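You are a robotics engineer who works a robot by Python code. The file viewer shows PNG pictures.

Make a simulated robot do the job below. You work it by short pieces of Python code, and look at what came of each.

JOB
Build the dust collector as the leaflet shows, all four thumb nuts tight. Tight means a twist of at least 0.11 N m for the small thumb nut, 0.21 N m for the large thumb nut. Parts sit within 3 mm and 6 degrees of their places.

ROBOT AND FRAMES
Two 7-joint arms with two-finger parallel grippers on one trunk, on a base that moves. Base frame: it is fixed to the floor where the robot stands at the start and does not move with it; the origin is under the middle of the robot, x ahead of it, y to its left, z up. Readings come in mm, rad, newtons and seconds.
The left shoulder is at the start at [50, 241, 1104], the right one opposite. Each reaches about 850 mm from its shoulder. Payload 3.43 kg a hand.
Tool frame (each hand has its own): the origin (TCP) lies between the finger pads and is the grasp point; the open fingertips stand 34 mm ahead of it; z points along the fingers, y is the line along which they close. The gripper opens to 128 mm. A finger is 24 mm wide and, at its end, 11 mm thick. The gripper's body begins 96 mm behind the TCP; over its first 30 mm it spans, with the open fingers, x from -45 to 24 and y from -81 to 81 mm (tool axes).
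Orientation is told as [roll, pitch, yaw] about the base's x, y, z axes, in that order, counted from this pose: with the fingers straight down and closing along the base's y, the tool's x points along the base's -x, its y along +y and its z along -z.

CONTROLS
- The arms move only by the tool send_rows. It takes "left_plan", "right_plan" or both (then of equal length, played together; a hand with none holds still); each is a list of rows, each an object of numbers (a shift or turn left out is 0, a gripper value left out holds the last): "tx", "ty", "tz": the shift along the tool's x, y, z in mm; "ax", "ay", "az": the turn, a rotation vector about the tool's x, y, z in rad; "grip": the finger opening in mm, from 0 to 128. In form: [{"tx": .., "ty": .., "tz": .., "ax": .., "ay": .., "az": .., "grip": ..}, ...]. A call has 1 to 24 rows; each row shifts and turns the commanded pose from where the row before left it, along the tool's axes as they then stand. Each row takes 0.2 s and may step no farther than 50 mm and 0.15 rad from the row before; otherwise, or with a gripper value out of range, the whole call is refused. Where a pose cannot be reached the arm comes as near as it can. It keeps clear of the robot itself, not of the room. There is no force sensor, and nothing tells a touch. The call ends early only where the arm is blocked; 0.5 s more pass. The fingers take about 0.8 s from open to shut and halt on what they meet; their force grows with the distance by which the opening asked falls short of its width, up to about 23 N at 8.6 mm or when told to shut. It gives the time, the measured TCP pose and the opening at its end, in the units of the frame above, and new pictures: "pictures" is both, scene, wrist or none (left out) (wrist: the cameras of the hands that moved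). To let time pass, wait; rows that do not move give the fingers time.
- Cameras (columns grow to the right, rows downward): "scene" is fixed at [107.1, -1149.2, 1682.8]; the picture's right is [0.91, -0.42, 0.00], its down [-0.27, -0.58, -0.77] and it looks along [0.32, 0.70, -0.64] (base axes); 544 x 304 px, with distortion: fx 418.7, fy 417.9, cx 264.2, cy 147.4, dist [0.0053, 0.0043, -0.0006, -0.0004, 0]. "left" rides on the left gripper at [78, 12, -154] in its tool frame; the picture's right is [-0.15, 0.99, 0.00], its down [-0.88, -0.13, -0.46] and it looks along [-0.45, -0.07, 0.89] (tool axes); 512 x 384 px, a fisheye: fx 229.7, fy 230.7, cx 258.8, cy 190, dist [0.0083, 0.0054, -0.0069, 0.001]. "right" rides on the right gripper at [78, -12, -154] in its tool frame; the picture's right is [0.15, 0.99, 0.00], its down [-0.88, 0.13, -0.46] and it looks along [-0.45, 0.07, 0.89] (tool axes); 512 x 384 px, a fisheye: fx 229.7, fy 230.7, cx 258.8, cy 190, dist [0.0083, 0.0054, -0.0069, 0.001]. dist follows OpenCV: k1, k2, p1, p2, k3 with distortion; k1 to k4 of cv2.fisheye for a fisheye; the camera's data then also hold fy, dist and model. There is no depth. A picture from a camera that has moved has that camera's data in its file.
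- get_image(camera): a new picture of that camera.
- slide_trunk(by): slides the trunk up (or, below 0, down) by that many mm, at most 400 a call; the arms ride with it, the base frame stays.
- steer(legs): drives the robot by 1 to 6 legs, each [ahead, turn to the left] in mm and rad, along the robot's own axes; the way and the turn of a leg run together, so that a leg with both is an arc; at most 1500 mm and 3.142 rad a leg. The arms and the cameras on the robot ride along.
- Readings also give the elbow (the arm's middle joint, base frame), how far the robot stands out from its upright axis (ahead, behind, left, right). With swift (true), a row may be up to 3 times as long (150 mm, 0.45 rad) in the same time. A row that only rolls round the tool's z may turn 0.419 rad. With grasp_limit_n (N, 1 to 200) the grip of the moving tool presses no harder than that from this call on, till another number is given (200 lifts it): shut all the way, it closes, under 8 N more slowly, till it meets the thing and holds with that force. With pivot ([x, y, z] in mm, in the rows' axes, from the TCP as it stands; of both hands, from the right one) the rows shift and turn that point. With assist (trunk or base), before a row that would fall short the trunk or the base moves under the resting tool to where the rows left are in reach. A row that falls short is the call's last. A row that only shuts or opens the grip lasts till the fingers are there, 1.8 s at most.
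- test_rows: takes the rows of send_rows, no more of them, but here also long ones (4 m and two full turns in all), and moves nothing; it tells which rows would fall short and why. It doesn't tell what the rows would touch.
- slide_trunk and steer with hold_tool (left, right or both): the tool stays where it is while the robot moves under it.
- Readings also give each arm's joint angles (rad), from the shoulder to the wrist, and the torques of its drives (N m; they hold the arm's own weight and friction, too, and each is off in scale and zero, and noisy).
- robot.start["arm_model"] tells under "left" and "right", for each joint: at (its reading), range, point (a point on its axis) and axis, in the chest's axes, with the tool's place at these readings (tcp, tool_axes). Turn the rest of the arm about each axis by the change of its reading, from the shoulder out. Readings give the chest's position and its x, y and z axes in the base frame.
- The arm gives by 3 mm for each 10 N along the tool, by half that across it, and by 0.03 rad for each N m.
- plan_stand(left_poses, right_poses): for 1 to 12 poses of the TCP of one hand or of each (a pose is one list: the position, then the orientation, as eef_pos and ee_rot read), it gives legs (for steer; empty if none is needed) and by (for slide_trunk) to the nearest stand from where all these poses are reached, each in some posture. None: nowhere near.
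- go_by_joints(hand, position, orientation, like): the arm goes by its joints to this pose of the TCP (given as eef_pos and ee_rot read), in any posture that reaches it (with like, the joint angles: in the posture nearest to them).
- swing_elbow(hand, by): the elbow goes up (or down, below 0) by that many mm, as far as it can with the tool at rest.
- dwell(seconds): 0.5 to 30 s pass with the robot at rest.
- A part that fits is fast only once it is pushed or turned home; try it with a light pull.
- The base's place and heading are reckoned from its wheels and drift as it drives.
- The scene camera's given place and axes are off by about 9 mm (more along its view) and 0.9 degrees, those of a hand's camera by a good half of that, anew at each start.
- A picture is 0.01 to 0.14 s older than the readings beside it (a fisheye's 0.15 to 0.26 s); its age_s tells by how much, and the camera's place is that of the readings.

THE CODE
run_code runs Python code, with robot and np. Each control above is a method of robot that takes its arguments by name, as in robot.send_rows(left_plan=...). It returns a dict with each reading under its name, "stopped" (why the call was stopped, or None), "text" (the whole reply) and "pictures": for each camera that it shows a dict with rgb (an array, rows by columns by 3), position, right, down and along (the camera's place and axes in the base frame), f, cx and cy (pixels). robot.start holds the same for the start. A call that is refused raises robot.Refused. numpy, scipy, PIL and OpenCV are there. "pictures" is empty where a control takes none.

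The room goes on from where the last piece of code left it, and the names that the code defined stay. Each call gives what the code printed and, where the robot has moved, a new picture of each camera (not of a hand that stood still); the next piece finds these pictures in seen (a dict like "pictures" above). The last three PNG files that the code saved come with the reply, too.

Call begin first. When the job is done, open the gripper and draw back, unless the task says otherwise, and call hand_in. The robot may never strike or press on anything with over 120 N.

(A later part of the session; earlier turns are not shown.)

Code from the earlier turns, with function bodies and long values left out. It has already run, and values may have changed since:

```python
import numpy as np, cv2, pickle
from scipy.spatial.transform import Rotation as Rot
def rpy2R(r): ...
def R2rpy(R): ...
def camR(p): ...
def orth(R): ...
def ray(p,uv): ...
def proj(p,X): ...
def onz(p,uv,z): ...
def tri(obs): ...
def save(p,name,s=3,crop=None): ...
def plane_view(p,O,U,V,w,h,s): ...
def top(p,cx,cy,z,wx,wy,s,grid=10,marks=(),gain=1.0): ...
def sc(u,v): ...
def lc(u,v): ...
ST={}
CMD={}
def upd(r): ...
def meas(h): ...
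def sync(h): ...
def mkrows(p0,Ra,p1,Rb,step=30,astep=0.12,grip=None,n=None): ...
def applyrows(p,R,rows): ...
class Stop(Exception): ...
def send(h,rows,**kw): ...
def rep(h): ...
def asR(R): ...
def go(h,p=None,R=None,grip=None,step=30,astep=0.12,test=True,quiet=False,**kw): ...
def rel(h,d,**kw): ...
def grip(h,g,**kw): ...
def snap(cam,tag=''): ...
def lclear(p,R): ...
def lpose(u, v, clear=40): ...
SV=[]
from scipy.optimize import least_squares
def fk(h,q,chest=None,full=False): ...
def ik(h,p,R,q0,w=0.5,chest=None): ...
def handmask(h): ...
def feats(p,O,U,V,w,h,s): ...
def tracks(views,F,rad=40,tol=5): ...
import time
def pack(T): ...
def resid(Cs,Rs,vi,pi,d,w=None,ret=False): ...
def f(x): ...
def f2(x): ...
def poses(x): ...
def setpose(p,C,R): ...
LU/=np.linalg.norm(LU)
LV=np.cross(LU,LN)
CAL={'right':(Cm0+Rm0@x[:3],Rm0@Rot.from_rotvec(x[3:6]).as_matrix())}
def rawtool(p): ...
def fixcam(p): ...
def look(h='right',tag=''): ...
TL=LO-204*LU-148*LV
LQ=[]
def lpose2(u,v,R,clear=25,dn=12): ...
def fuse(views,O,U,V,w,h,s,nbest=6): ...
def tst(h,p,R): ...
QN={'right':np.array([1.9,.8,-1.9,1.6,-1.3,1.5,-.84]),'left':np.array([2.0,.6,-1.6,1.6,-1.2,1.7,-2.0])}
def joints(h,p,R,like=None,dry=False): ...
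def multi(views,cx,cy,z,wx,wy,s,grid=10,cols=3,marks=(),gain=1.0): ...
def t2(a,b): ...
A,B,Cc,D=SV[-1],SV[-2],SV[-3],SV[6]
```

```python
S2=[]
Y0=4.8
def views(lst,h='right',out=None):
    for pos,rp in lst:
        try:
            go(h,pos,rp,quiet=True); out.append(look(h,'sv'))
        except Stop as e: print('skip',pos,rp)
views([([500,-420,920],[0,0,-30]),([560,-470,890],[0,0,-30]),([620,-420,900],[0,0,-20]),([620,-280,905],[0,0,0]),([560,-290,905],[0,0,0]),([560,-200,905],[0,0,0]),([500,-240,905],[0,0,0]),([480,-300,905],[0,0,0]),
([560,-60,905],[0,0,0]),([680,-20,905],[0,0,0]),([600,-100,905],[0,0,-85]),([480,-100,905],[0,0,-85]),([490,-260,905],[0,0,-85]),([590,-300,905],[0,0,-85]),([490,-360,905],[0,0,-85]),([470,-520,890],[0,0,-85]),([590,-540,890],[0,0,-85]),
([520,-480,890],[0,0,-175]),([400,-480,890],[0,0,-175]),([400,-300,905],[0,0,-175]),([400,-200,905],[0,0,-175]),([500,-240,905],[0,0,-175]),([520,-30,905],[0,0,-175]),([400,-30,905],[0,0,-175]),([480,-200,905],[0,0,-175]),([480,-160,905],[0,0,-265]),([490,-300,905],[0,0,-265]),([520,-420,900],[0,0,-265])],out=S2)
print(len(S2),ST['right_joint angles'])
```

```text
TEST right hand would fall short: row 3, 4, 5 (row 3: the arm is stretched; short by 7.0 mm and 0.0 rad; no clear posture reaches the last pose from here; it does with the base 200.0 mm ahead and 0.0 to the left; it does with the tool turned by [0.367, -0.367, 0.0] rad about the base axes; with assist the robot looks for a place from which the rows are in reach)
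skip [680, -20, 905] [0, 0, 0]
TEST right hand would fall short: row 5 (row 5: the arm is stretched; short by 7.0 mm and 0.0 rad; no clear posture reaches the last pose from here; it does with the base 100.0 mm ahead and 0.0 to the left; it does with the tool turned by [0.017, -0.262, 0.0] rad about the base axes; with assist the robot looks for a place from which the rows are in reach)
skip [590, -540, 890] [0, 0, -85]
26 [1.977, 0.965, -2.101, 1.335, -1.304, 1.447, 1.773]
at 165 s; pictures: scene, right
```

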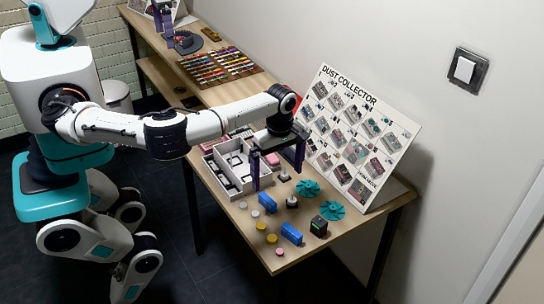

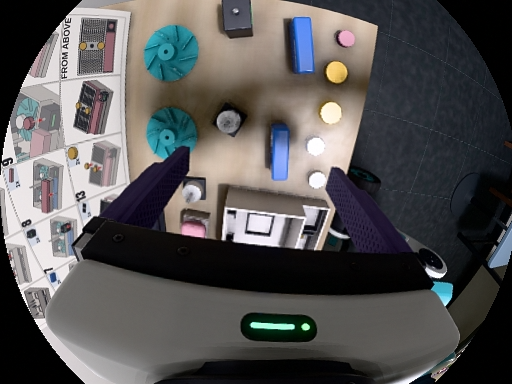

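```python
lib5=r'''
def tracks(views,F,rad=40,tol=3,minlen=3):
    par={}
    def find(a):
        while par.setdefault(a,a)!=a: a=par[a]
        return a
    for p,f in zip(views,F):
        if f is not None: f['ray']=ray(p,f['uv']) if len(f['uv']) else None
    for i in range(len(views)):
        for j in range(i):
            A,B=F[i],F[j]
            if A is None or B is None or len(A['d'])<3 or len(B['d'])<3: continue
            D=cdist(A['d'],B['d']) if 0 else np.sqrt(np.maximum((A['d']**2).sum(1)[:,None]+(B['d']**2).sum(1)[None]-2*A['d']@B['d'].T,0))
            D[cdist(A['X'],B['X'])>rad]=1e4
            da=np.abs(A['ang'].astype(np.float32)[:,None]-B['ang'].astype(np.float32)[None]); D[(da>30)&(da<330)]=1e4
            b=D.argmin(1); s=np.partition(D,1,axis=1); back=D.argmin(0)
            a=np.where((s[:,0]<200)&(s[:,0]<.7*s[:,1])&(back[b]==np.arange(len(b))))[0]
            bl=views[j]['position']-views[i]['position']; n=np.cross(bl,A['ray'][a]); n/=np.linalg.norm(n,axis=1)[:,None]+1e-9
            a=a[np.abs((n*B['ray'][b[a]]).sum(1))*230<tol]
            for k in a: par[find((i,int(k)))]=find((j,int(b[k])))
    T={}
    for k in list(par): T.setdefault(find(k),[]).append(k)
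    out=[]
    for t in T.values():
        if len(t)>=minlen and len(set(i for i,a in t))==len(t):
            C=np.array([views[i]['position'] for i,a in t]); D=np.array([F[i]['ray'][a] for i,a in t])
            if np.ptp(C,axis=0).max()<50: continue
            M=np.eye(3)-D[:,:,None]*D[:,None,:]; X=np.linalg.solve(M.sum(0),np.einsum('nij,nj->i',M,C))
            c=X-C; e=230*np.linalg.norm(np.cross(c/np.linalg.norm(c,axis=1)[:,None],D),axis=1)
            if e.max()<tol*1.3: out.append((X,[(views[i],F[i]['uv'][a]) for i,a in t]))
    return out
from scipy.spatial.distance import cdist
def BA(T,cams=('right',),fixed=lambda p:False,iters=4,sp_=.45,sa_=.0015,calib=True):
    vs,vi,pi,d=pack(T); nv=len(vs)
    raw=[rawtool(p) for p in vs]; Ct=np.array([r[0] for r in raw]); Rt=np.array([r[1] for r in raw])
    free=[i for i,p in enumerate(vs) if not fixed(p)]; ci=np.array([cams.index(p['cam']) if p['cam'] in cams else -1 for p in vs])
    Cf=np.array([p['position'] for p in vs]); Rf=np.array([camR(p) for p in vs]); nc=len(cams)
    cm=np.array([CAL[p['cam']][0] for p in vs]); Rm=np.array([CAL[p['cam']][1] for p in vs])
    def poses(x):
        c=np.vstack([x[:6*nc].reshape(nc,6),np.zeros(6)])[ci]; e=np.zeros((nv,6)); e[free]=x[6*nc:].reshape(-1,6)
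        R=Rot.from_rotvec(e[:,3:]).as_matrix()@Rt; t=Ct+e[:,:3]
        C=t+np.einsum('nij,nj->ni',R,cm+c[:,:3]); Rc=R@Rm@Rot.from_rotvec(c[:,3:]).as_matrix()
        fx=np.ones(nv,bool); fx[free]=False; C[fx]=Cf[fx]; Rc[fx]=Rf[fx]
        return C,Rc,t,R
    x=np.zeros(6*nc+6*len(free)); w=np.ones(len(vi))
    for it in range(iters):
        def f3(x):
            e=x[6*nc:].reshape(-1,6)
            return np.r_[(resid(*poses(x)[:2],vi,pi,d,w)*np.sqrt(w)[:,None]/.5).ravel(),(e[:,:3]/sp_).ravel(),(e[:,3:]/sa_).ravel(),x[:6*nc]*np.tile([1,1,1,300,300,300],nc)*(0.05 if calib else 100)]
        s=least_squares(f3,x,x_scale=np.tile([1,1,1,.003,.003,.003],len(x)//6),max_nfev=3); x=s.x
        r=np.linalg.norm(resid(*poses(x)[:2],vi,pi,d,w),axis=1); w=1/(1+(r/.5)**2)
    cov=np.linalg.inv(s.jac.T@s.jac)
    e=x[6*nc:].reshape(-1,6)
    print('median px',np.median(r),'n',len(r),'pose corr std',e[:,:3].std(0),np.degrees(e[:,3:].std(0)))
    C,Rc,t,R=poses(x)
    for i in free: setpose(vs[i],C[i],Rc[i]); vs[i]['t']=t[i]; vs[i]['Rt']=R[i]; vs[i]['ba']=True
    for k,c in enumerate(cams):
        xx=x[6*k:6*k+6]; print(c,'cal change',xx[:3],np.degrees(xx[3:]),'sd',np.sqrt(np.diag(cov))[6*k:6*k+3])
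        CAL[c]=(CAL[c][0]+xx[:3],CAL[c][1]@Rot.from_rotvec(xx[3:]).as_matrix())
    return resid(C,Rc,vi,pi,d,w,True)[1],vs,free,e
'''
open('lib5.py','w').write(lib5); exec(lib5)
t=time.time()
VV=S2+LQ
for p in S2: p['F']=feats(p,[720,150,770],[0,-1,0],[-1,0,0],800,420,1.5)
T1=tracks(S2,[p['F'] for p in S2]); print(len(T1),time.time()-t)
VL=LQ+S2
T2=tracks(VL,[feats(p,TL-10*LU-10*LV,LU,LV,440,320,1.5) for p in VL],10); print(len(T2),time.time()-t)
X,vs,free,e=BA(T1+T2[::2]); print(time.time()-t, CAL)
for i,ee in zip(free,e): print(vs[i]['id'],ee[:3],np.degrees(ee[3:]))
```

```text
774 62.1984920501709
3005 97.0986909866333
median px 0.18040705727063167 n 10599 pose corr std [0.35 0.36 0.44] [0.03 0.03 0.03]
right cal change [ 0.25 -0.19  0.14] [-0.03 -0.01  0.1 ] sd [0.14 0.12 0.17]
132.3927206993103 {'right': (array([  74.99,  -11.85, -158.4 ]), array([[ 0.14, -0.88, -0.45],
       [ 0.99,  0.13,  0.07],
       [-0.  , -0.46,  0.89]]))}
45 [-0.12  0.18 -0.13] [0.   0.04 0.04]
46 [ 0.24 -0.05  0.  ] [ 0. -0. -0.]
47 [-0.12  0.18 -0.04] [-0.03  0.01  0.05]
48 [-0.35  0.45  0.06] [ 0.01  0.02 -0.01]
64 [ 0.46  0.38 -0.53] [ 0.01 -0.05  0.01]
67 [-0.14 -0.48  0.47] [-0.02 -0.02  0.01]
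58 [-0.04 -0.34 -0.26] [-0.03 -0.05 -0.01]
56 [-0.71  0.52 -1.04] [ 0.09  0.09 -0.03]
49 [ 0.39  0.45 -0.54] [ 0.05 -0.    0.03]
51 [-0.22 -0.13  0.21] [ 0.02  0.01 -0.02]
61 [-0.16  0.12  0.  ] [ 0.01  0.02 -0.01]
62 [-0.64 -0.43  0.27] [-0.05  0.06  0.08]
63 [ 0.44  0.61 -0.13] [0.03 0.   0.01]
68 [0.3  0.08 0.01] [ 0.01  0.   -0.04]
69 [ 0.07 -0.66  0.39] [-0.06 -0.04 -0.03]
50 [ 0.51 -0.15  0.21] [-0.05 -0.04 -0.01]
57 [ 0.35 -0.49 -0.54] [-0.01  0.03  0.02]
60 [0.17 0.42 0.19] [ 0.05 -0.01 -0.02]
52 [-0.2   0.1   0.28] [ 0.01  0.01 -0.05]
59 [ 0.23 -0.21 -0.03] [-0.03 -0.01 -0.02]
53 [ 0.09 -0.1   0.55] [ 0.02 -0.01 -0.01]
55 [ 0.35 -0.18  0.31] [-0.03 -0.03  0.01]
66 [-0.02  0.1   0.04] [0.01 0.   0.01]
54 [-0.45 -0.12 -0.08] [-0.03  0.02 -0.02]
65 [ 0.32 -0.07  0.08] [-0.03 -0.02  0.05]
70 [-0.17 -0.25 -0.4 ] [-0.    0.08  0.03]
33 [0.31 0.45 0.11] [-0.04 -0.07  0.03]
34 [-0.16 -0.52 -0.28] [ 0.04 -0.   -0.03]
35 [ 0.4  -0.41  0.71] [-0.03 -0.04  0.04]
36 [ 0.62 -0.05  0.73] [ 0.08  0.01 -0.04]
38 [-0.71  0.58  0.04] [-0.    0.02  0.01]
39 [-0.35  0.1  -0.6 ] [ 0.02 -0.02  0.03]
43 [-0.2  -0.22  0.16] [0.03 0.   0.03]
37 [ 0.02 -0.37  0.2 ] [-0.    0.01 -0.03]
44 [ 0.29  0.85 -0.1 ] [ 0.   -0.   -0.06]
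40 [-0.39 -0.11 -0.25] [-0.    0.03 -0.  ]
42 [-0.47 -0.3   1.03] [-0.05 -0.02  0.04]
41 [ 0.05  0.09 -1.14] [-0.01  0.03 -0.03]
at 165 s; pictures: none, as the robot has not moved
```

```python
lib6=r'''
def Rz(deg): return Rot.from_euler('z',deg,degrees=True).as_matrix()
def annotate(im,u0,v0,wx,wy,s,grid,marks=()):
    im=np.ascontiguousarray(im)
    def px(x,y): return (int(round(((v0+wy/2-y)*s-.5)*16)),int(round(((u0+wx/2-x)*s-.5)*16)))
    if grid:
        xs=np.arange(np.ceil((u0-wx/2)/grid)*grid,u0+wx/2,grid); ys=np.arange(np.ceil((v0-wy/2)/grid)*grid,v0+wy/2,grid)
        k=1 if grid*s>35 else 2
        for x in xs:
            if round(x/grid)%k==0: cv2.putText(im,'%d'%x,(2,px(x,0)[1]//16+4),0,.4,(255,0,0),1,cv2.LINE_AA)
        for y in ys:
            if round(y/grid)%k==0: cv2.putText(im,'%d'%y,(px(0,y)[0]//16-10,12),0,.4,(255,0,0),1,cv2.LINE_AA)
        for x in xs:
            for y in ys: cv2.circle(im,px(x,y),16,(0,255,0),-1,cv2.LINE_AA,4)
    for m in marks:
        m=np.atleast_2d(m)
        if len(m)==1: cv2.circle(im,px(m[0][0],m[0][1]),32,(255,0,0),1,cv2.LINE_AA,4)
        else: cv2.polylines(im,[np.array([px(a[0],a[1]) for a in m])],True,(255,0,0),1,cv2.LINE_AA,4)
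    return im
def ortho(views,fr,z,wx,wy,s,u0=0,v0=0,grid=10,marks=(),maxang=35,gain=1.0,med=False,raw=False):
    """fr=(x,y,yawdeg); up=+u, right=-v"""
    R=Rz(fr[2]); c=np.array([fr[0],fr[1],z])+R@[u0,v0,0]; O=c+R@[wx/2,wy/2,0]
    ims=[];ms=[]
    for p in views:
        dv=p['position']-c
        if np.degrees(np.arctan2(np.hypot(*dv[:2]),dv[2]))>maxang: continue
        q=dict(p); q['rgb']=p.get('mask',handmask(p['cam'])); m=plane_view(q,O,-R[:,1],-R[:,0],wy,wx,s)>250
        if m.mean()<.3: continue
        ims.append(plane_view(p,O,-R[:,1],-R[:,0],wy,wx,s).astype(np.float32)); ms.append(m)
    ims=np.array(ims); ms=np.array(ms)[...,None]
    if med: o=np.nan_to_num(np.nanmedian(np.where(ms,ims,np.nan),0))
    else: o=(ims*ms).sum(0)/(ms.sum(0)+1e-6)
    o=(255*(np.clip(o,0,255)/255)**(1/gain)).astype(np.uint8)
    if raw: return o
    o=annotate(o,u0,v0,wx,wy,s,grid,marks); cv2.putText(o,'z%.1f n%d'%(z,len(ims)),(30,o.shape[0]-8),0,.5,(255,255,0),1,cv2.LINE_AA)
    return o
'''
open('lib6.py','w').write(lib6); exec(lib6)
H=(485.5,-243.7,4.75)
save(ortho(S2,H,768,170,230,6,-20,0),'a',1)
save(ortho(S2,H,818.5,170,230,6,-20,0,maxang=50),'b',1)
save(ortho(S2,H,785,170,230,6,-20,0,maxang=50),'c',1)
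```

```text
at 165 s; pictures: a.png, b.png, c.png
```

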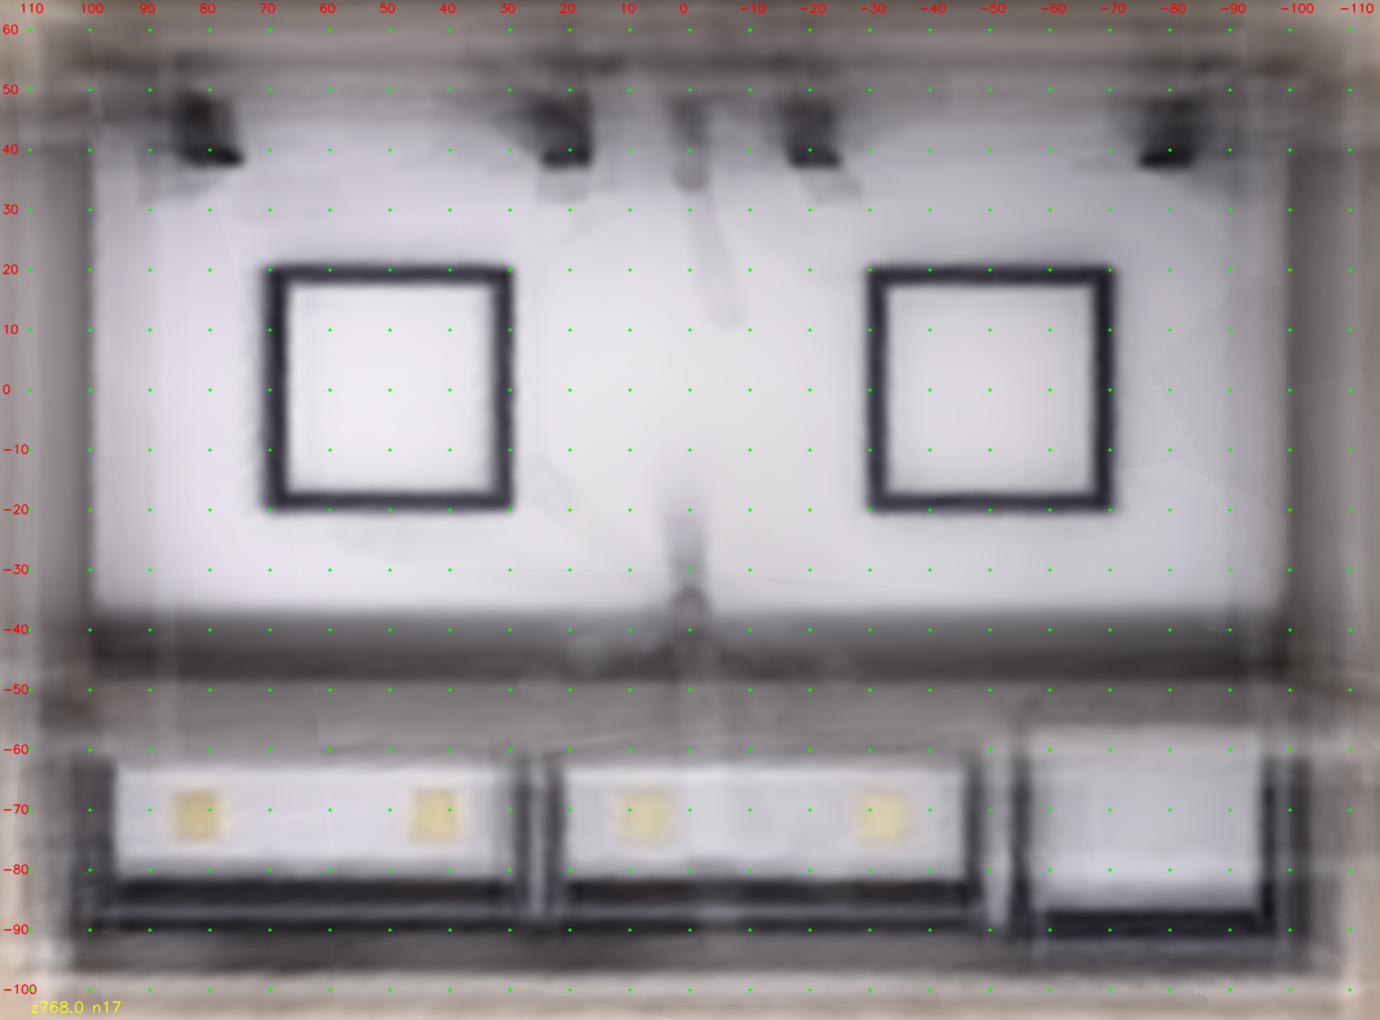

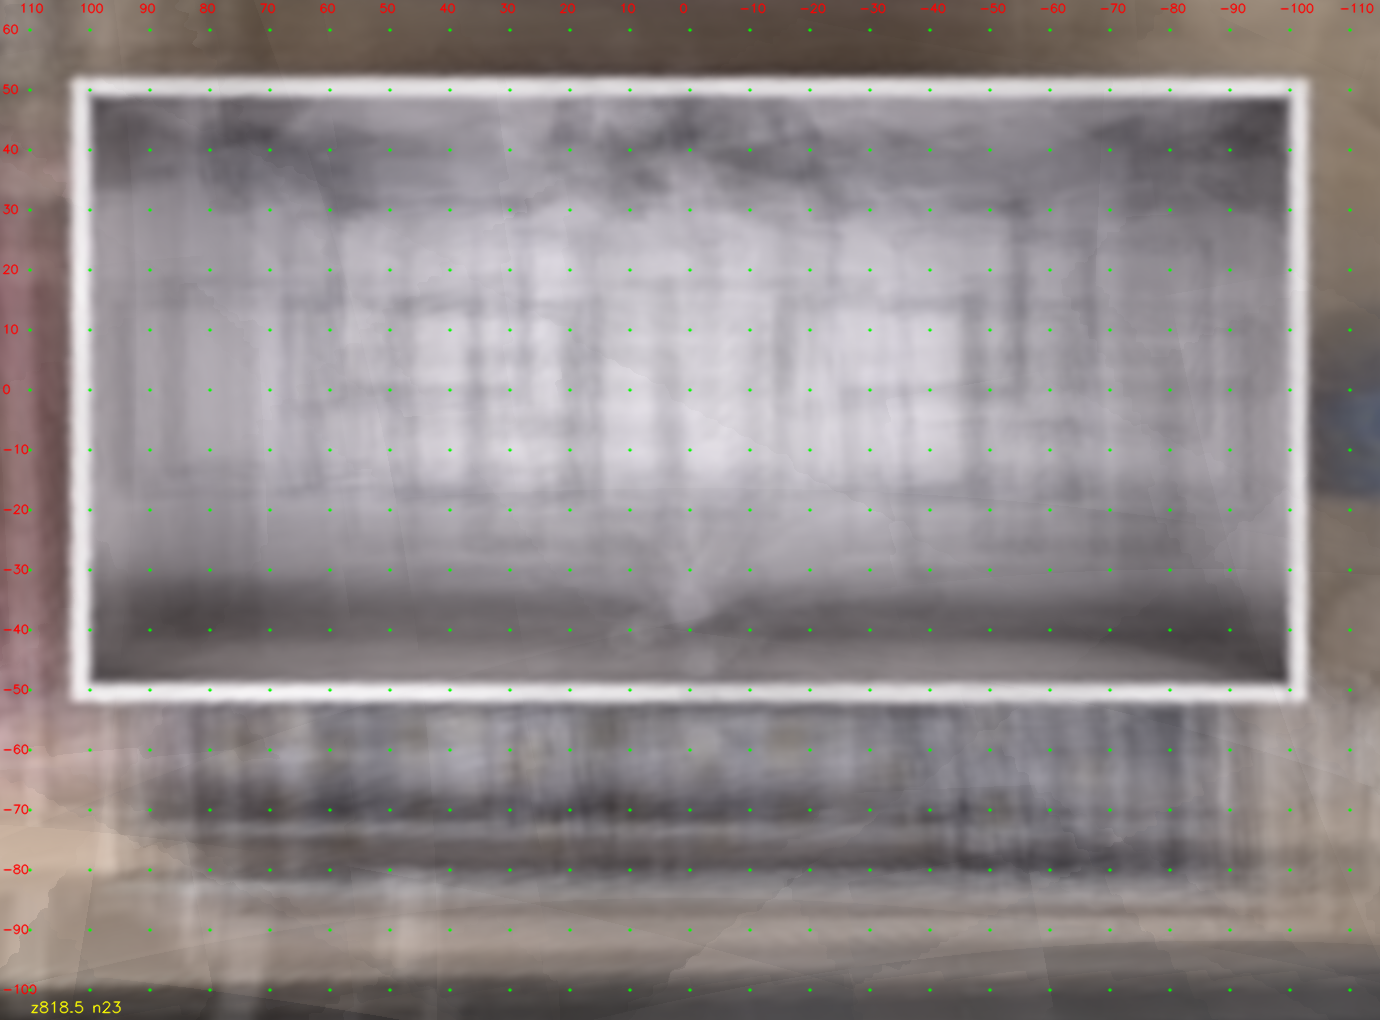

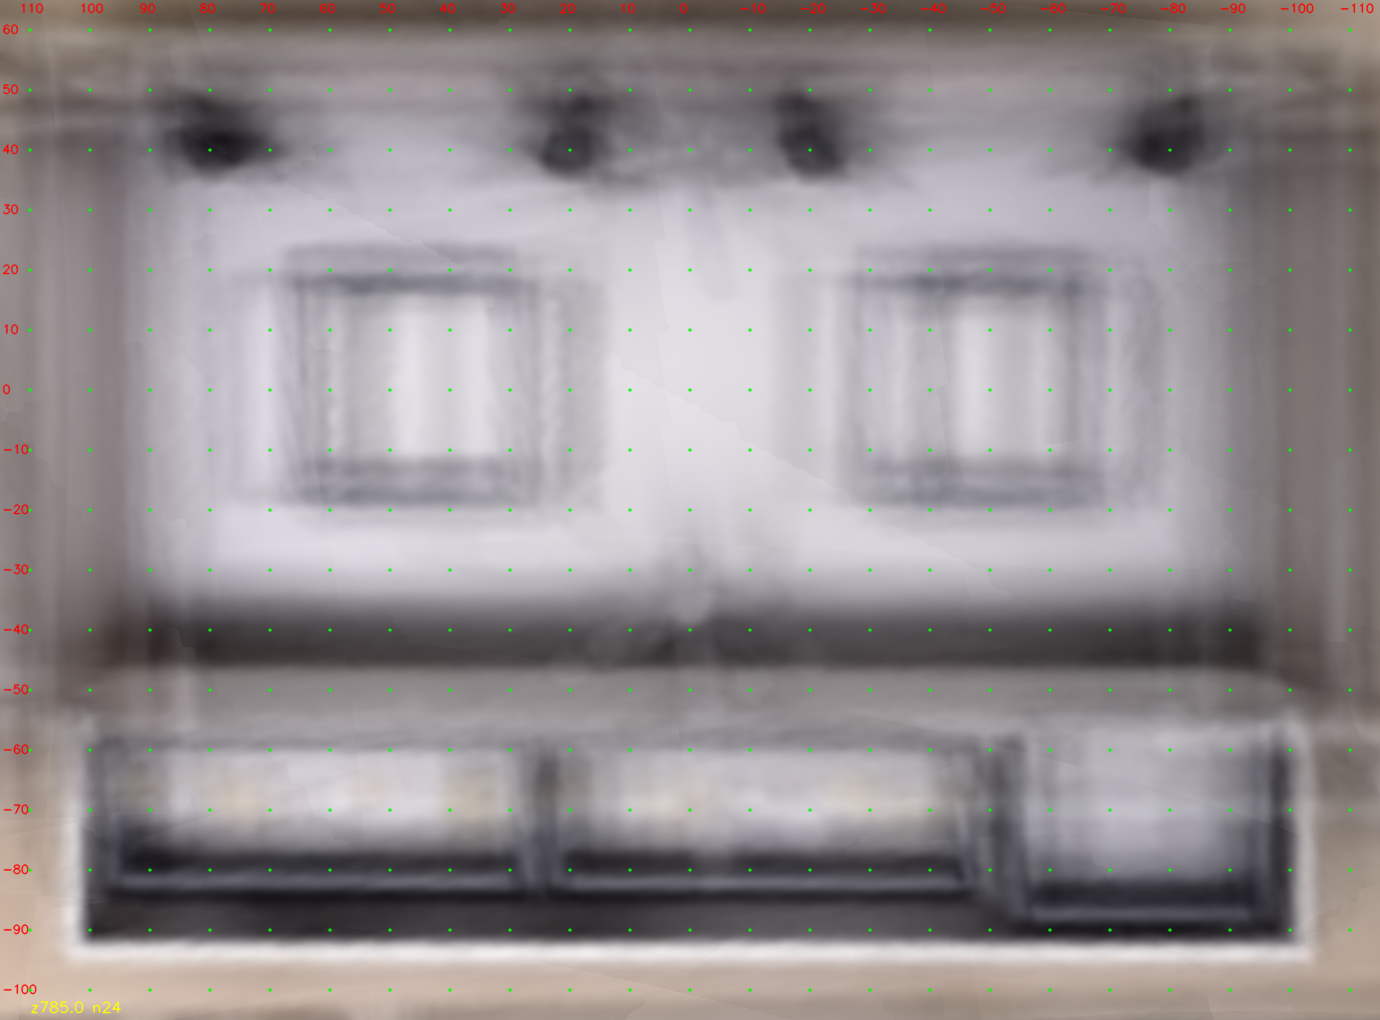

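```python
def camgo(h,C,rp,**kw):
    R=asR(rp); return go(h,np.asarray(C,float)-R@CAL[h][0],R,**kw)
def lowest(h,C,rp):
    R=asR(rp); p=np.asarray(C,float)-R@CAL[h][0]
    return p, np.array([p+R@[a,b,34] for a in(-12,12) for b in(-76,76)])
for C,rp in [([440,-300,965],[0,-40,5]),([330,-260,960],[0,-30,5])]: print(lowest('right',C,rp))
go('right',[500,-380,950],[0,0,-180]);go('right',[500,-330,950],[0,0,-90]);go('right',[520,-280,950],[0,0,0])
CU=[]
camgo('right',[440,-290,965],[0,-40,2]); CU.append(look())
camgo('right',[440,-215,965],[0,-40,2]); CU.append(look())
camgo('right',[340,-215,985],[0,-35,2]); CU.append(look())
camgo('right',[345,-310,985],[0,-35,2]); CU.append(look())
print(ST['right_joint angles'])
def upright(p,X,fov,n=700,up=(0,0,1),gain=1.):
    z=np.asarray(X,float)-p['position']; D=np.linalg.norm(z); z/=D; x=np.cross(z,up); x/=np.linalg.norm(x); y=np.cross(z,x)
    im=plane_view(p,np.asarray(X,float)-x*fov[0]/2-y*fov[1]/2,x,y,fov[0],fov[1],n/fov[0])
    return (255*(im/255.)**(1/gain)).astype(np.uint8)
def HP(u,v,z,fr=None):
    fr=H if fr is None else fr
    return np.array([fr[0],fr[1],z])+Rz(fr[2])@[u,v,0]
save(np.vstack([upright(p,HP(40,0,790),(230,80),1380,gain=1.3) for p in CU[:2]]),'a',1)
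save(np.vstack([upright(p,HP(-70,0,780),(230,80),1380,gain=1.5) for p in CU[2:]]),'b',1)
```

```text
(array([ 597.62, -274.31,  891.86]), array([[ 635.18, -347.32,  873.53],
       [ 621.93, -195.89,  873.53],
       [ 616.86, -348.92,  858.1 ],
       [ 603.61, -197.5 ,  858.1 ]]))
(array([ 472.56, -235.63,  860.32]), array([[ 506.47, -308.95,  836.87],
       [ 493.22, -157.53,  836.87],
       [ 485.77, -310.76,  824.87],
       [ 472.52, -159.34,  824.87]]))
right at [ 499.6 -379.8  949.1] rpy [   0.23    0.23 -179.79] err [-0.4  0.2 -0.9] aerr [-0.23 -0.23  0.21] open 128.1
right at [ 501.  -330.8  949.6] rpy [  0.17   0.11 -89.95] err [ 1.  -0.8 -0.4] aerr [ 0.11 -0.17  0.05] open 128.1
right at [ 520.6 -279.8  949.3] rpy [-0.23  0.    0.11] err [ 0.6  0.2 -0.7] aerr [-0.23 -0.    0.11] open 128.1
right at [ 599.  -272.1  891.7] rpy [  0.06 -40.28   2.12] err [ 0.25  0.5  -0.16] aerr [ 0.05 -0.28  0.16] open 128.1
right at [ 598.  -198.1  891. ] rpy [ -0.11 -40.22   2.06] err [-0.75 -0.5  -0.86] aerr [-0.08 -0.22 -0.01] open 128.1
right at [ 493.  -196.4  898.4] rpy [  0.34 -35.18   2.18] err [1.23 1.44 0.14] aerr [ 0.29 -0.17  0.37] open 128.1
right at [ 497.4 -293.1  896.6] rpy [  0.29 -35.12   2.18] err [ 0.63 -0.26 -1.66] aerr [ 0.24 -0.11  0.34] open 128.1
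[1.737, 1.234, -1.836, 2.178, -2.114, 1.1, -2.082]
at 182 s; pictures: scene, right, a.png, b.png
```

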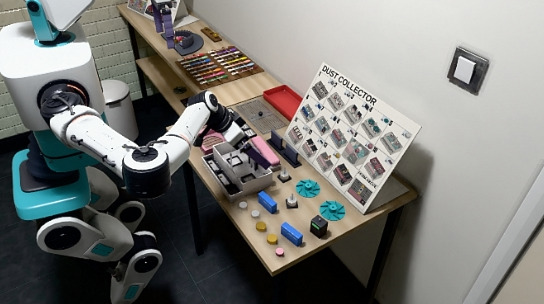

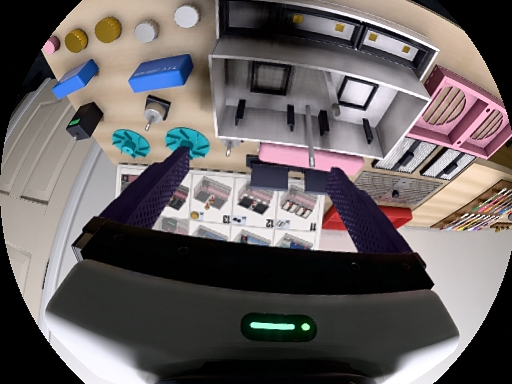

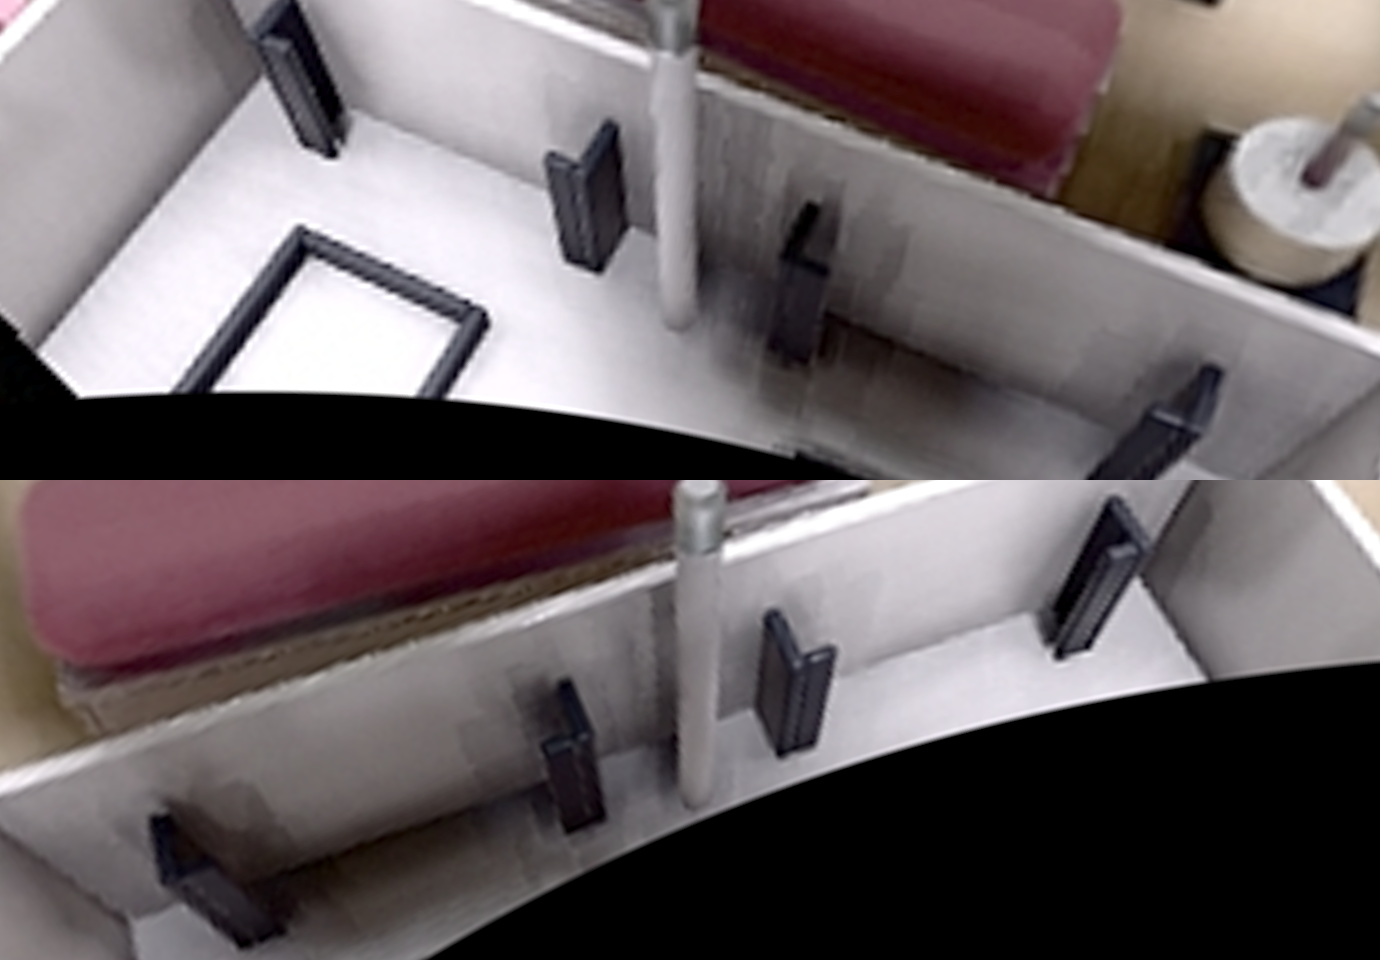

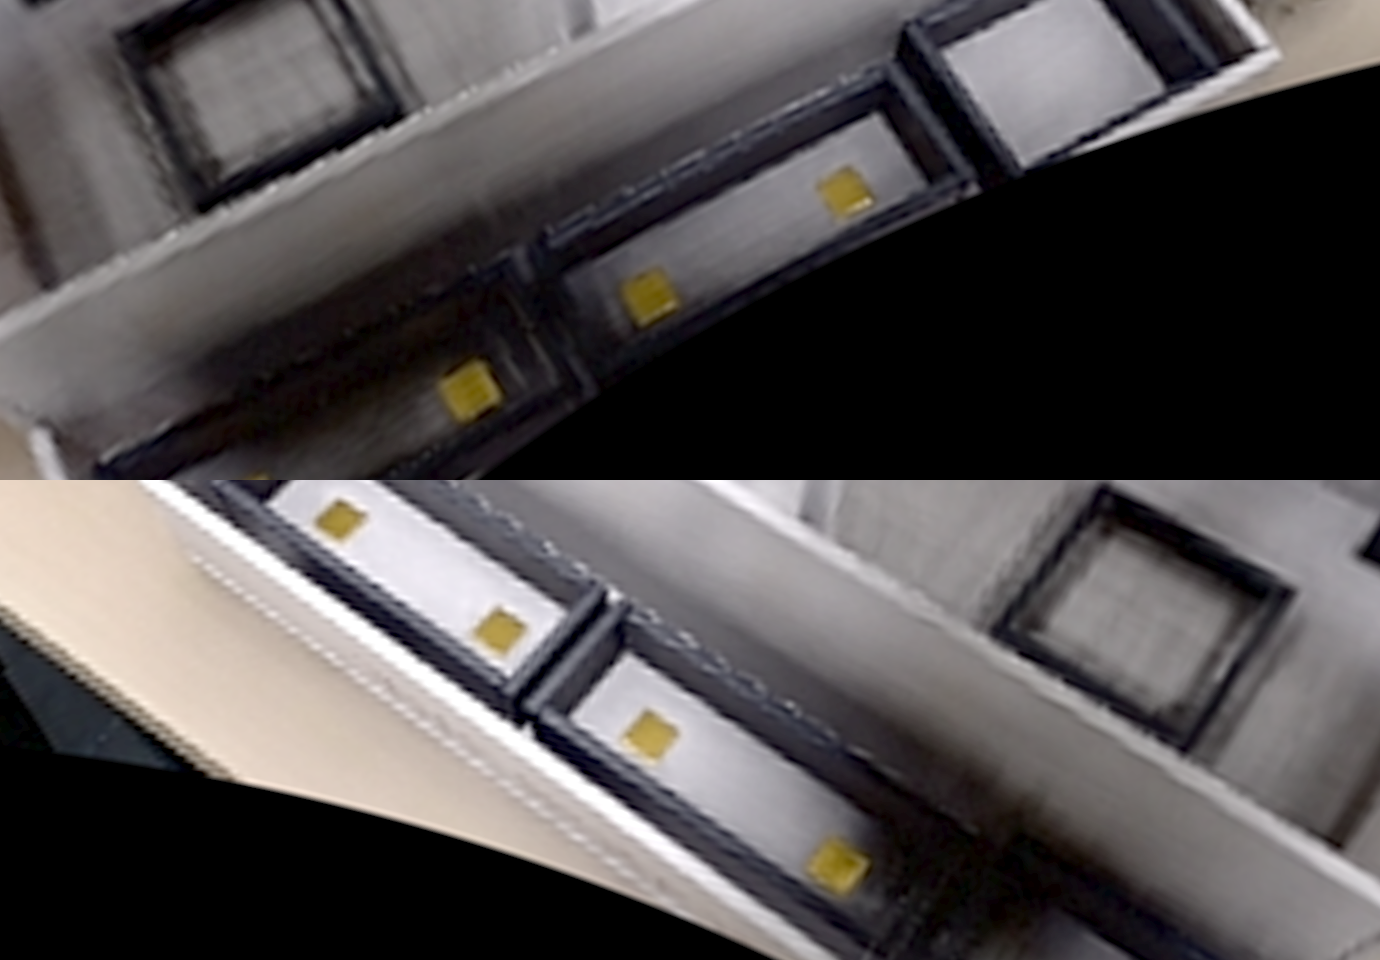

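```python
lib7=r'''
def section(views,fr,axis,a0,a1,b0,b1,z0,z1,s=8,maxang=55,thin=True,cap=18,label=''):
    """edges running along the other axis (b0..b1) show as crossing lines; horizontal=axis coordinate increasing to the right"""
    R=Rz(fr[2]); A=R[:,0] if axis=='u' else R[:,1]; B=R[:,1] if axis=='u' else R[:,0]
    a=a0+(np.arange(int((a1-a0)*s))+.5)/s; z=z1-(np.arange(int((z1-z0)*s))+.5)/s; b=np.linspace(b0,b1,max(3,min(14,int(b1-b0))))
    acc=np.zeros((len(z),len(a),3)); n=0; zm=(z0+z1)/2
    for p in views:
        O=np.array([fr[0],fr[1],0.]); c=O+A*(a0+a1)/2+B*(b0+b1)/2+[0,0,zm]; dv=p['position']-c
        if np.degrees(np.arctan2(np.hypot(*dv[:2]),dv[2]))>maxang: continue
        ca=(p['position']-O)@A; cz=p['position'][2]
        aa=np.arange(a0-40,a1+40,.125)
        X=O+aa[:,None,None]*A+b[None,:,None]*B+[0,0,zm]; uv=proj(p,X).astype(np.float32)
        m=cv2.remap(p.get('mask',handmask(p['cam'])),uv[...,0],uv[...,1],cv2.INTER_LINEAR).min(1)>250
        g=cv2.remap(p['rgb'].astype(np.float32),uv[...,0],uv[...,1],cv2.INTER_CUBIC).mean(1)
        g=cv2.GaussianBlur(g,(1,0),0,sigmaY=1.5) if 0 else g
        gr=np.gradient(g,axis=0)*8; mag=np.linalg.norm(gr,axis=1)/1.7; sg=gr.sum(1)
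        mag=np.convolve(mag,np.hanning(7)/np.hanning(7).sum(),'same')
        m=cv2.erode(m.astype(np.uint8)[:,None],np.ones((17,1)))[:,0]>0
        pk=np.where((mag[1:-1]>mag[:-2])&(mag[1:-1]>=mag[2:])&m[1:-1]&(mag[1:-1]>4))[0]+1
        am=ca+(a[None]-ca)*((cz-zm)/(cz-z))[:,None]
        for k in pk:
            acc[...,0 if sg[k]>0 else 1]+=min(1,mag[k]/cap)*np.exp(-((am-aa[k])/.22)**2)
        n+=m.any()
    acc[...,2]=acc[...,1]; im=(255*np.clip(acc/max(acc.max(),1e-6)*1.2,0,1)**.8).astype(np.uint8); im=np.ascontiguousarray(im)
    for x in np.arange(np.ceil(a0/5)*5,a1,5):
        for zz in np.arange(np.ceil(z0/5)*5,z1,5): cv2.circle(im,(int((x-a0)*s),int((z1-zz)*s)),1,(255,255,0),-1)
        if x%10==0: cv2.putText(im,'%d'%x,(int((x-a0)*s)-10,12),0,.4,(255,255,255),1,cv2.LINE_AA)
    for zz in np.arange(np.ceil(z0/10)*10,z1,10): cv2.putText(im,'%d'%zz,(2,int((z1-zz)*s)+4),0,.4,(255,255,255),1,cv2.LINE_AA)
    cv2.putText(im,label,(40,im.shape[0]-6),0,.5,(0,255,0),1,cv2.LINE_AA)
    return im
def stack(ims,ax=0):
    w=max(i.shape[1-ax] for i in ims)
    return np.concatenate([np.pad(i,[(0,4),(0,w-i.shape[1]),(0,0)] if ax==0 else [(0,w-i.shape[0]),(0,4),(0,0)],constant_values=90) for i in ims],ax)
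'''
open('lib7.py','w').write(lib7); exec(lib7)
AV=S2+CU+[p for p in SV]
save(stack([section(AV,H,'u',-105,65,-30,5,755,825,label='u @ battery2'),section(AV,H,'u',-105,65,-66,-60,755,825,label='u @ ctrl')]),'a',1)
save(stack([section(AV,H,'v',-110,110,-76,-66,755,825,s=6.5,label='v @ bays'),section(AV,H,'v',-110,110,-12,12,755,825,s=6.5,label='v @ motors')]),'b',1)
save(stack([ortho(S2+CU,H,z,30,200,7,43,0,maxang=45,gain=1.3) for z in (786,790,794,798)]),'c',1)
```

```text
at 182 s; pictures: a.png, b.png, c.png
```

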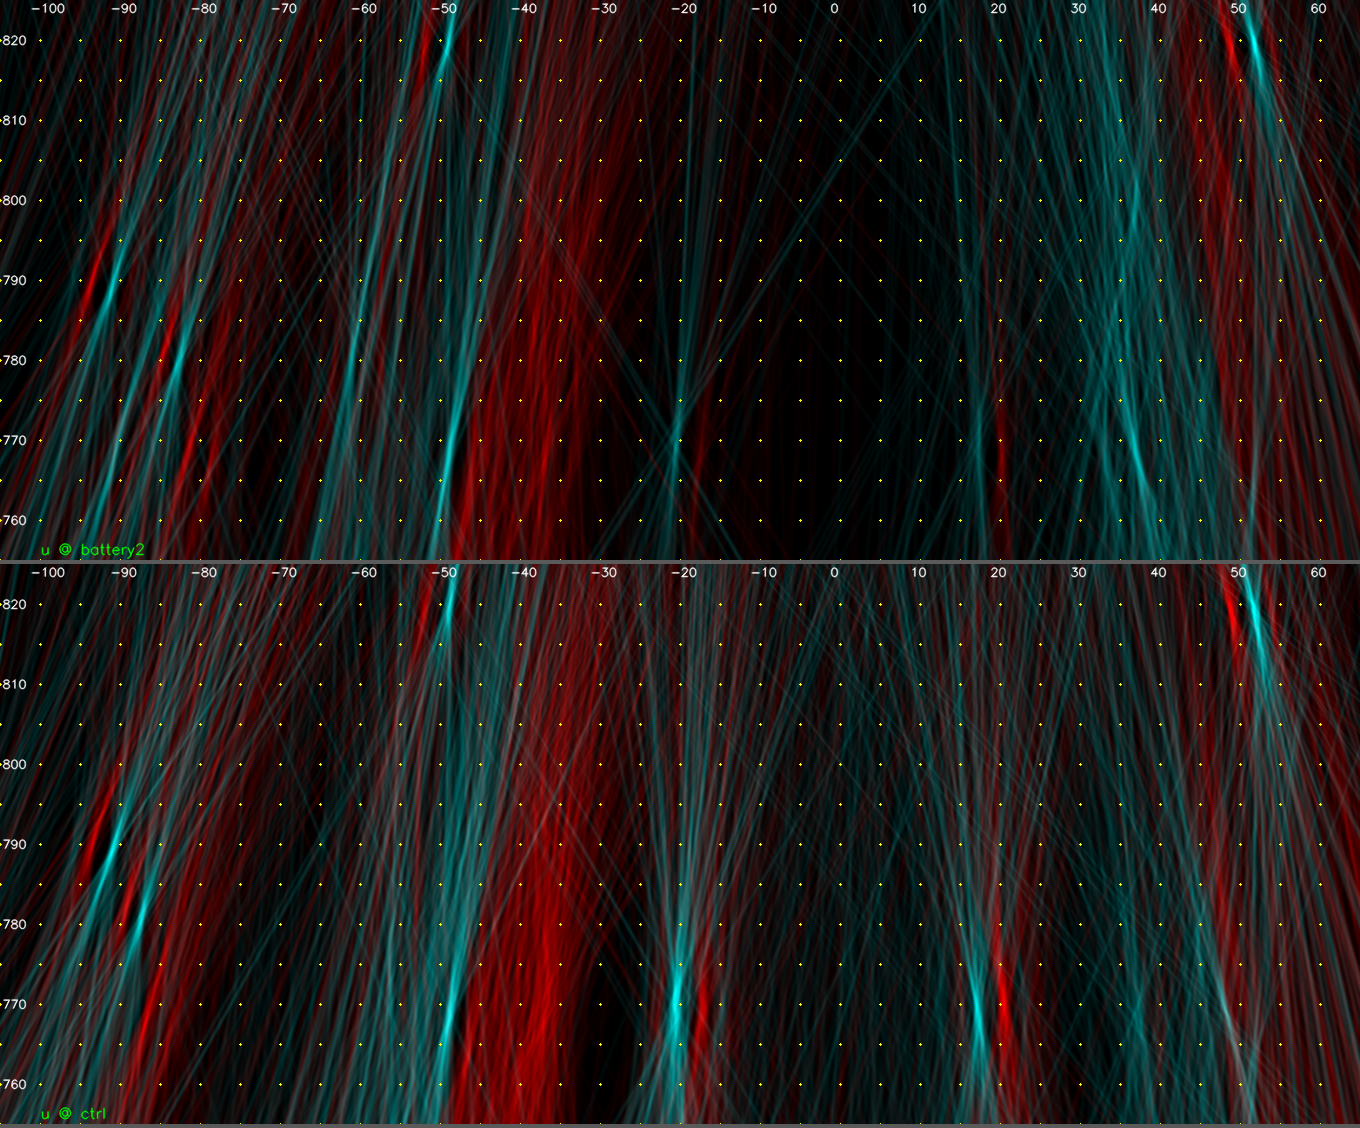

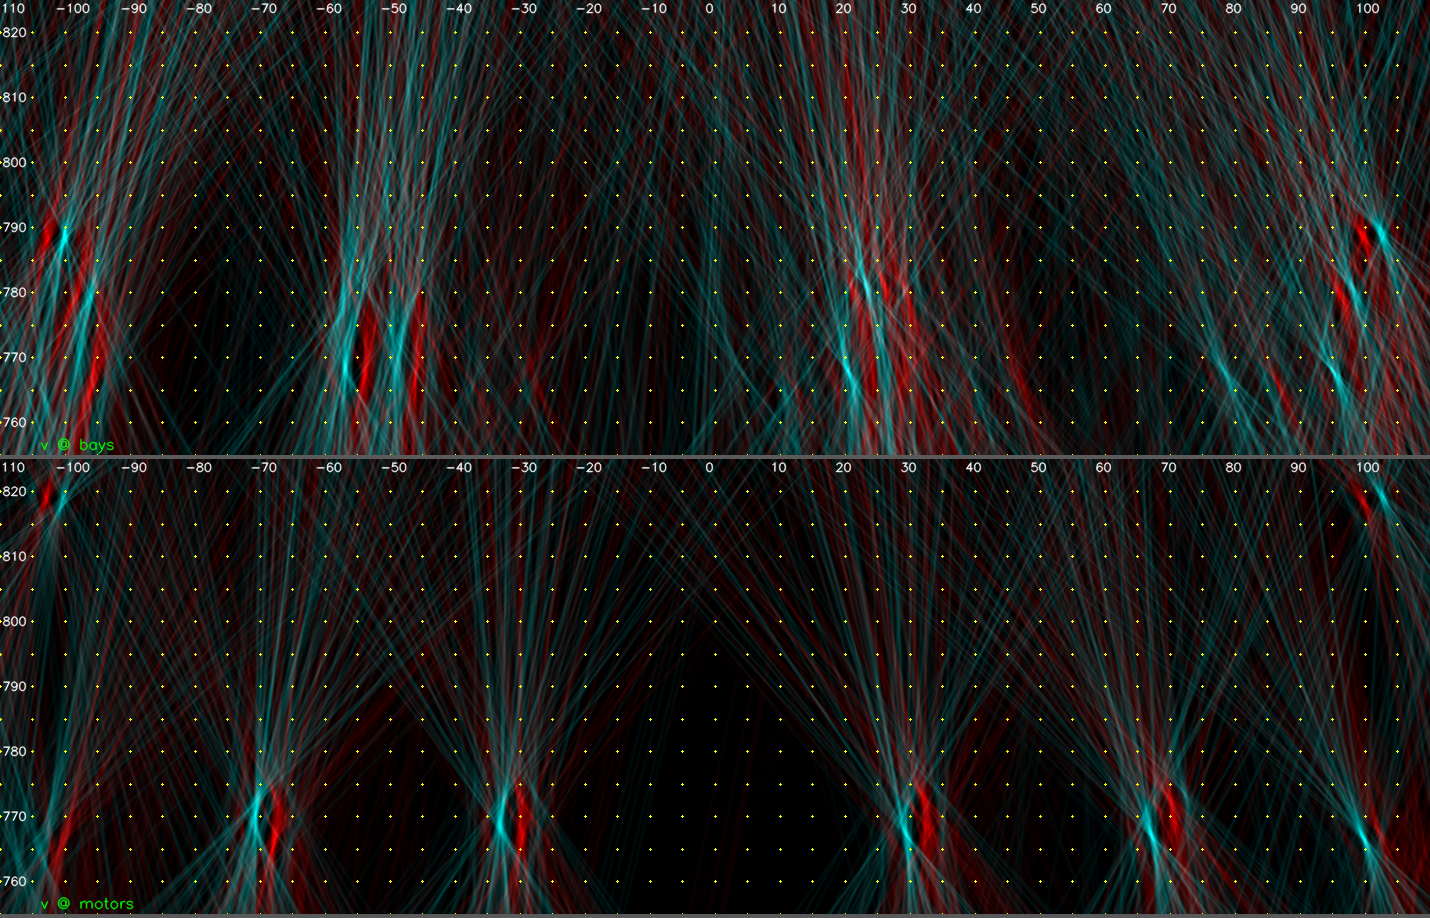

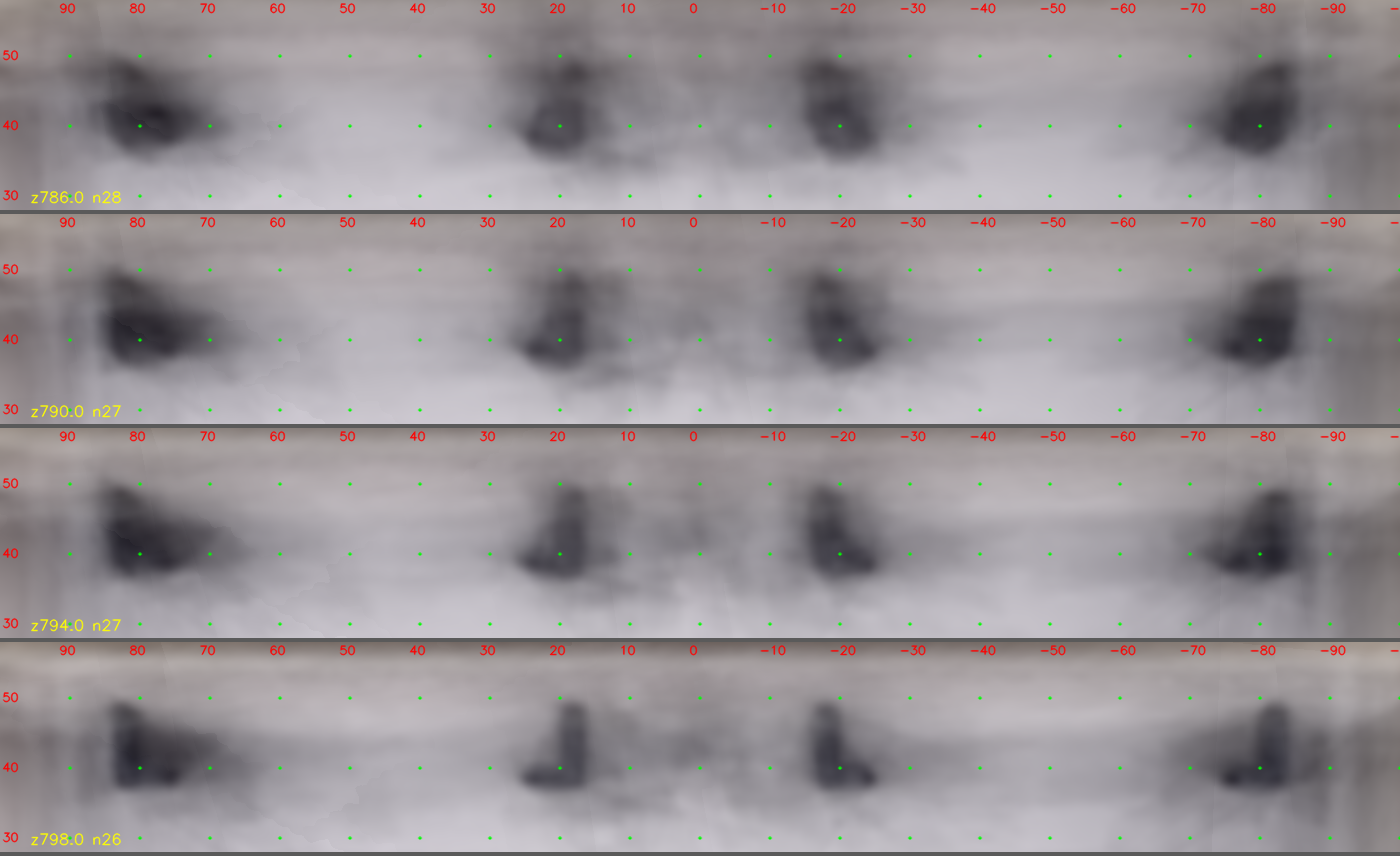

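```python
AV=S2+SV
save(ortho(S2,(520,-480,0),764,330,280,4,maxang=30,med=True),'a',1)
save(stack([stack([section(AV,(592,-329,4.75),'u',-30,30,-4,4,755,830,label='motorA u'),section(AV,(592,-329,4.75),'v',-30,30,-4,4,755,830,label='motorA v')],1),
 stack([section(AV,(637,-396,0),'v',-45,45,-3,3,755,810,s=7.5,label='fanA v'),section(AV,(637,-396,0),'u',-45,45,-3,3,755,810,s=7.5,label='fanA u')],1)]),'b',1)
save(stack([stack([section(AV,(429,-384,0),'v',-22,22,-3,3,755,795,label='nutS1'),section(AV,(442,-474,0),'v',-22,22,-3,3,755,795,label='nutL1'),section(AV,(450,-568,0),'v',-22,22,-3,3,755,795,label='knob')],1),
 stack([section(AV,(492,-413,9),'v',-45,45,-5,5,755,825,label='batA v'),section(AV,(492,-413,9),'u',-25,25,-20,20,755,825,label='batA u')],1)]),'c',1)
```

```text
at 182 s; pictures: a.png, b.png, c.png
```

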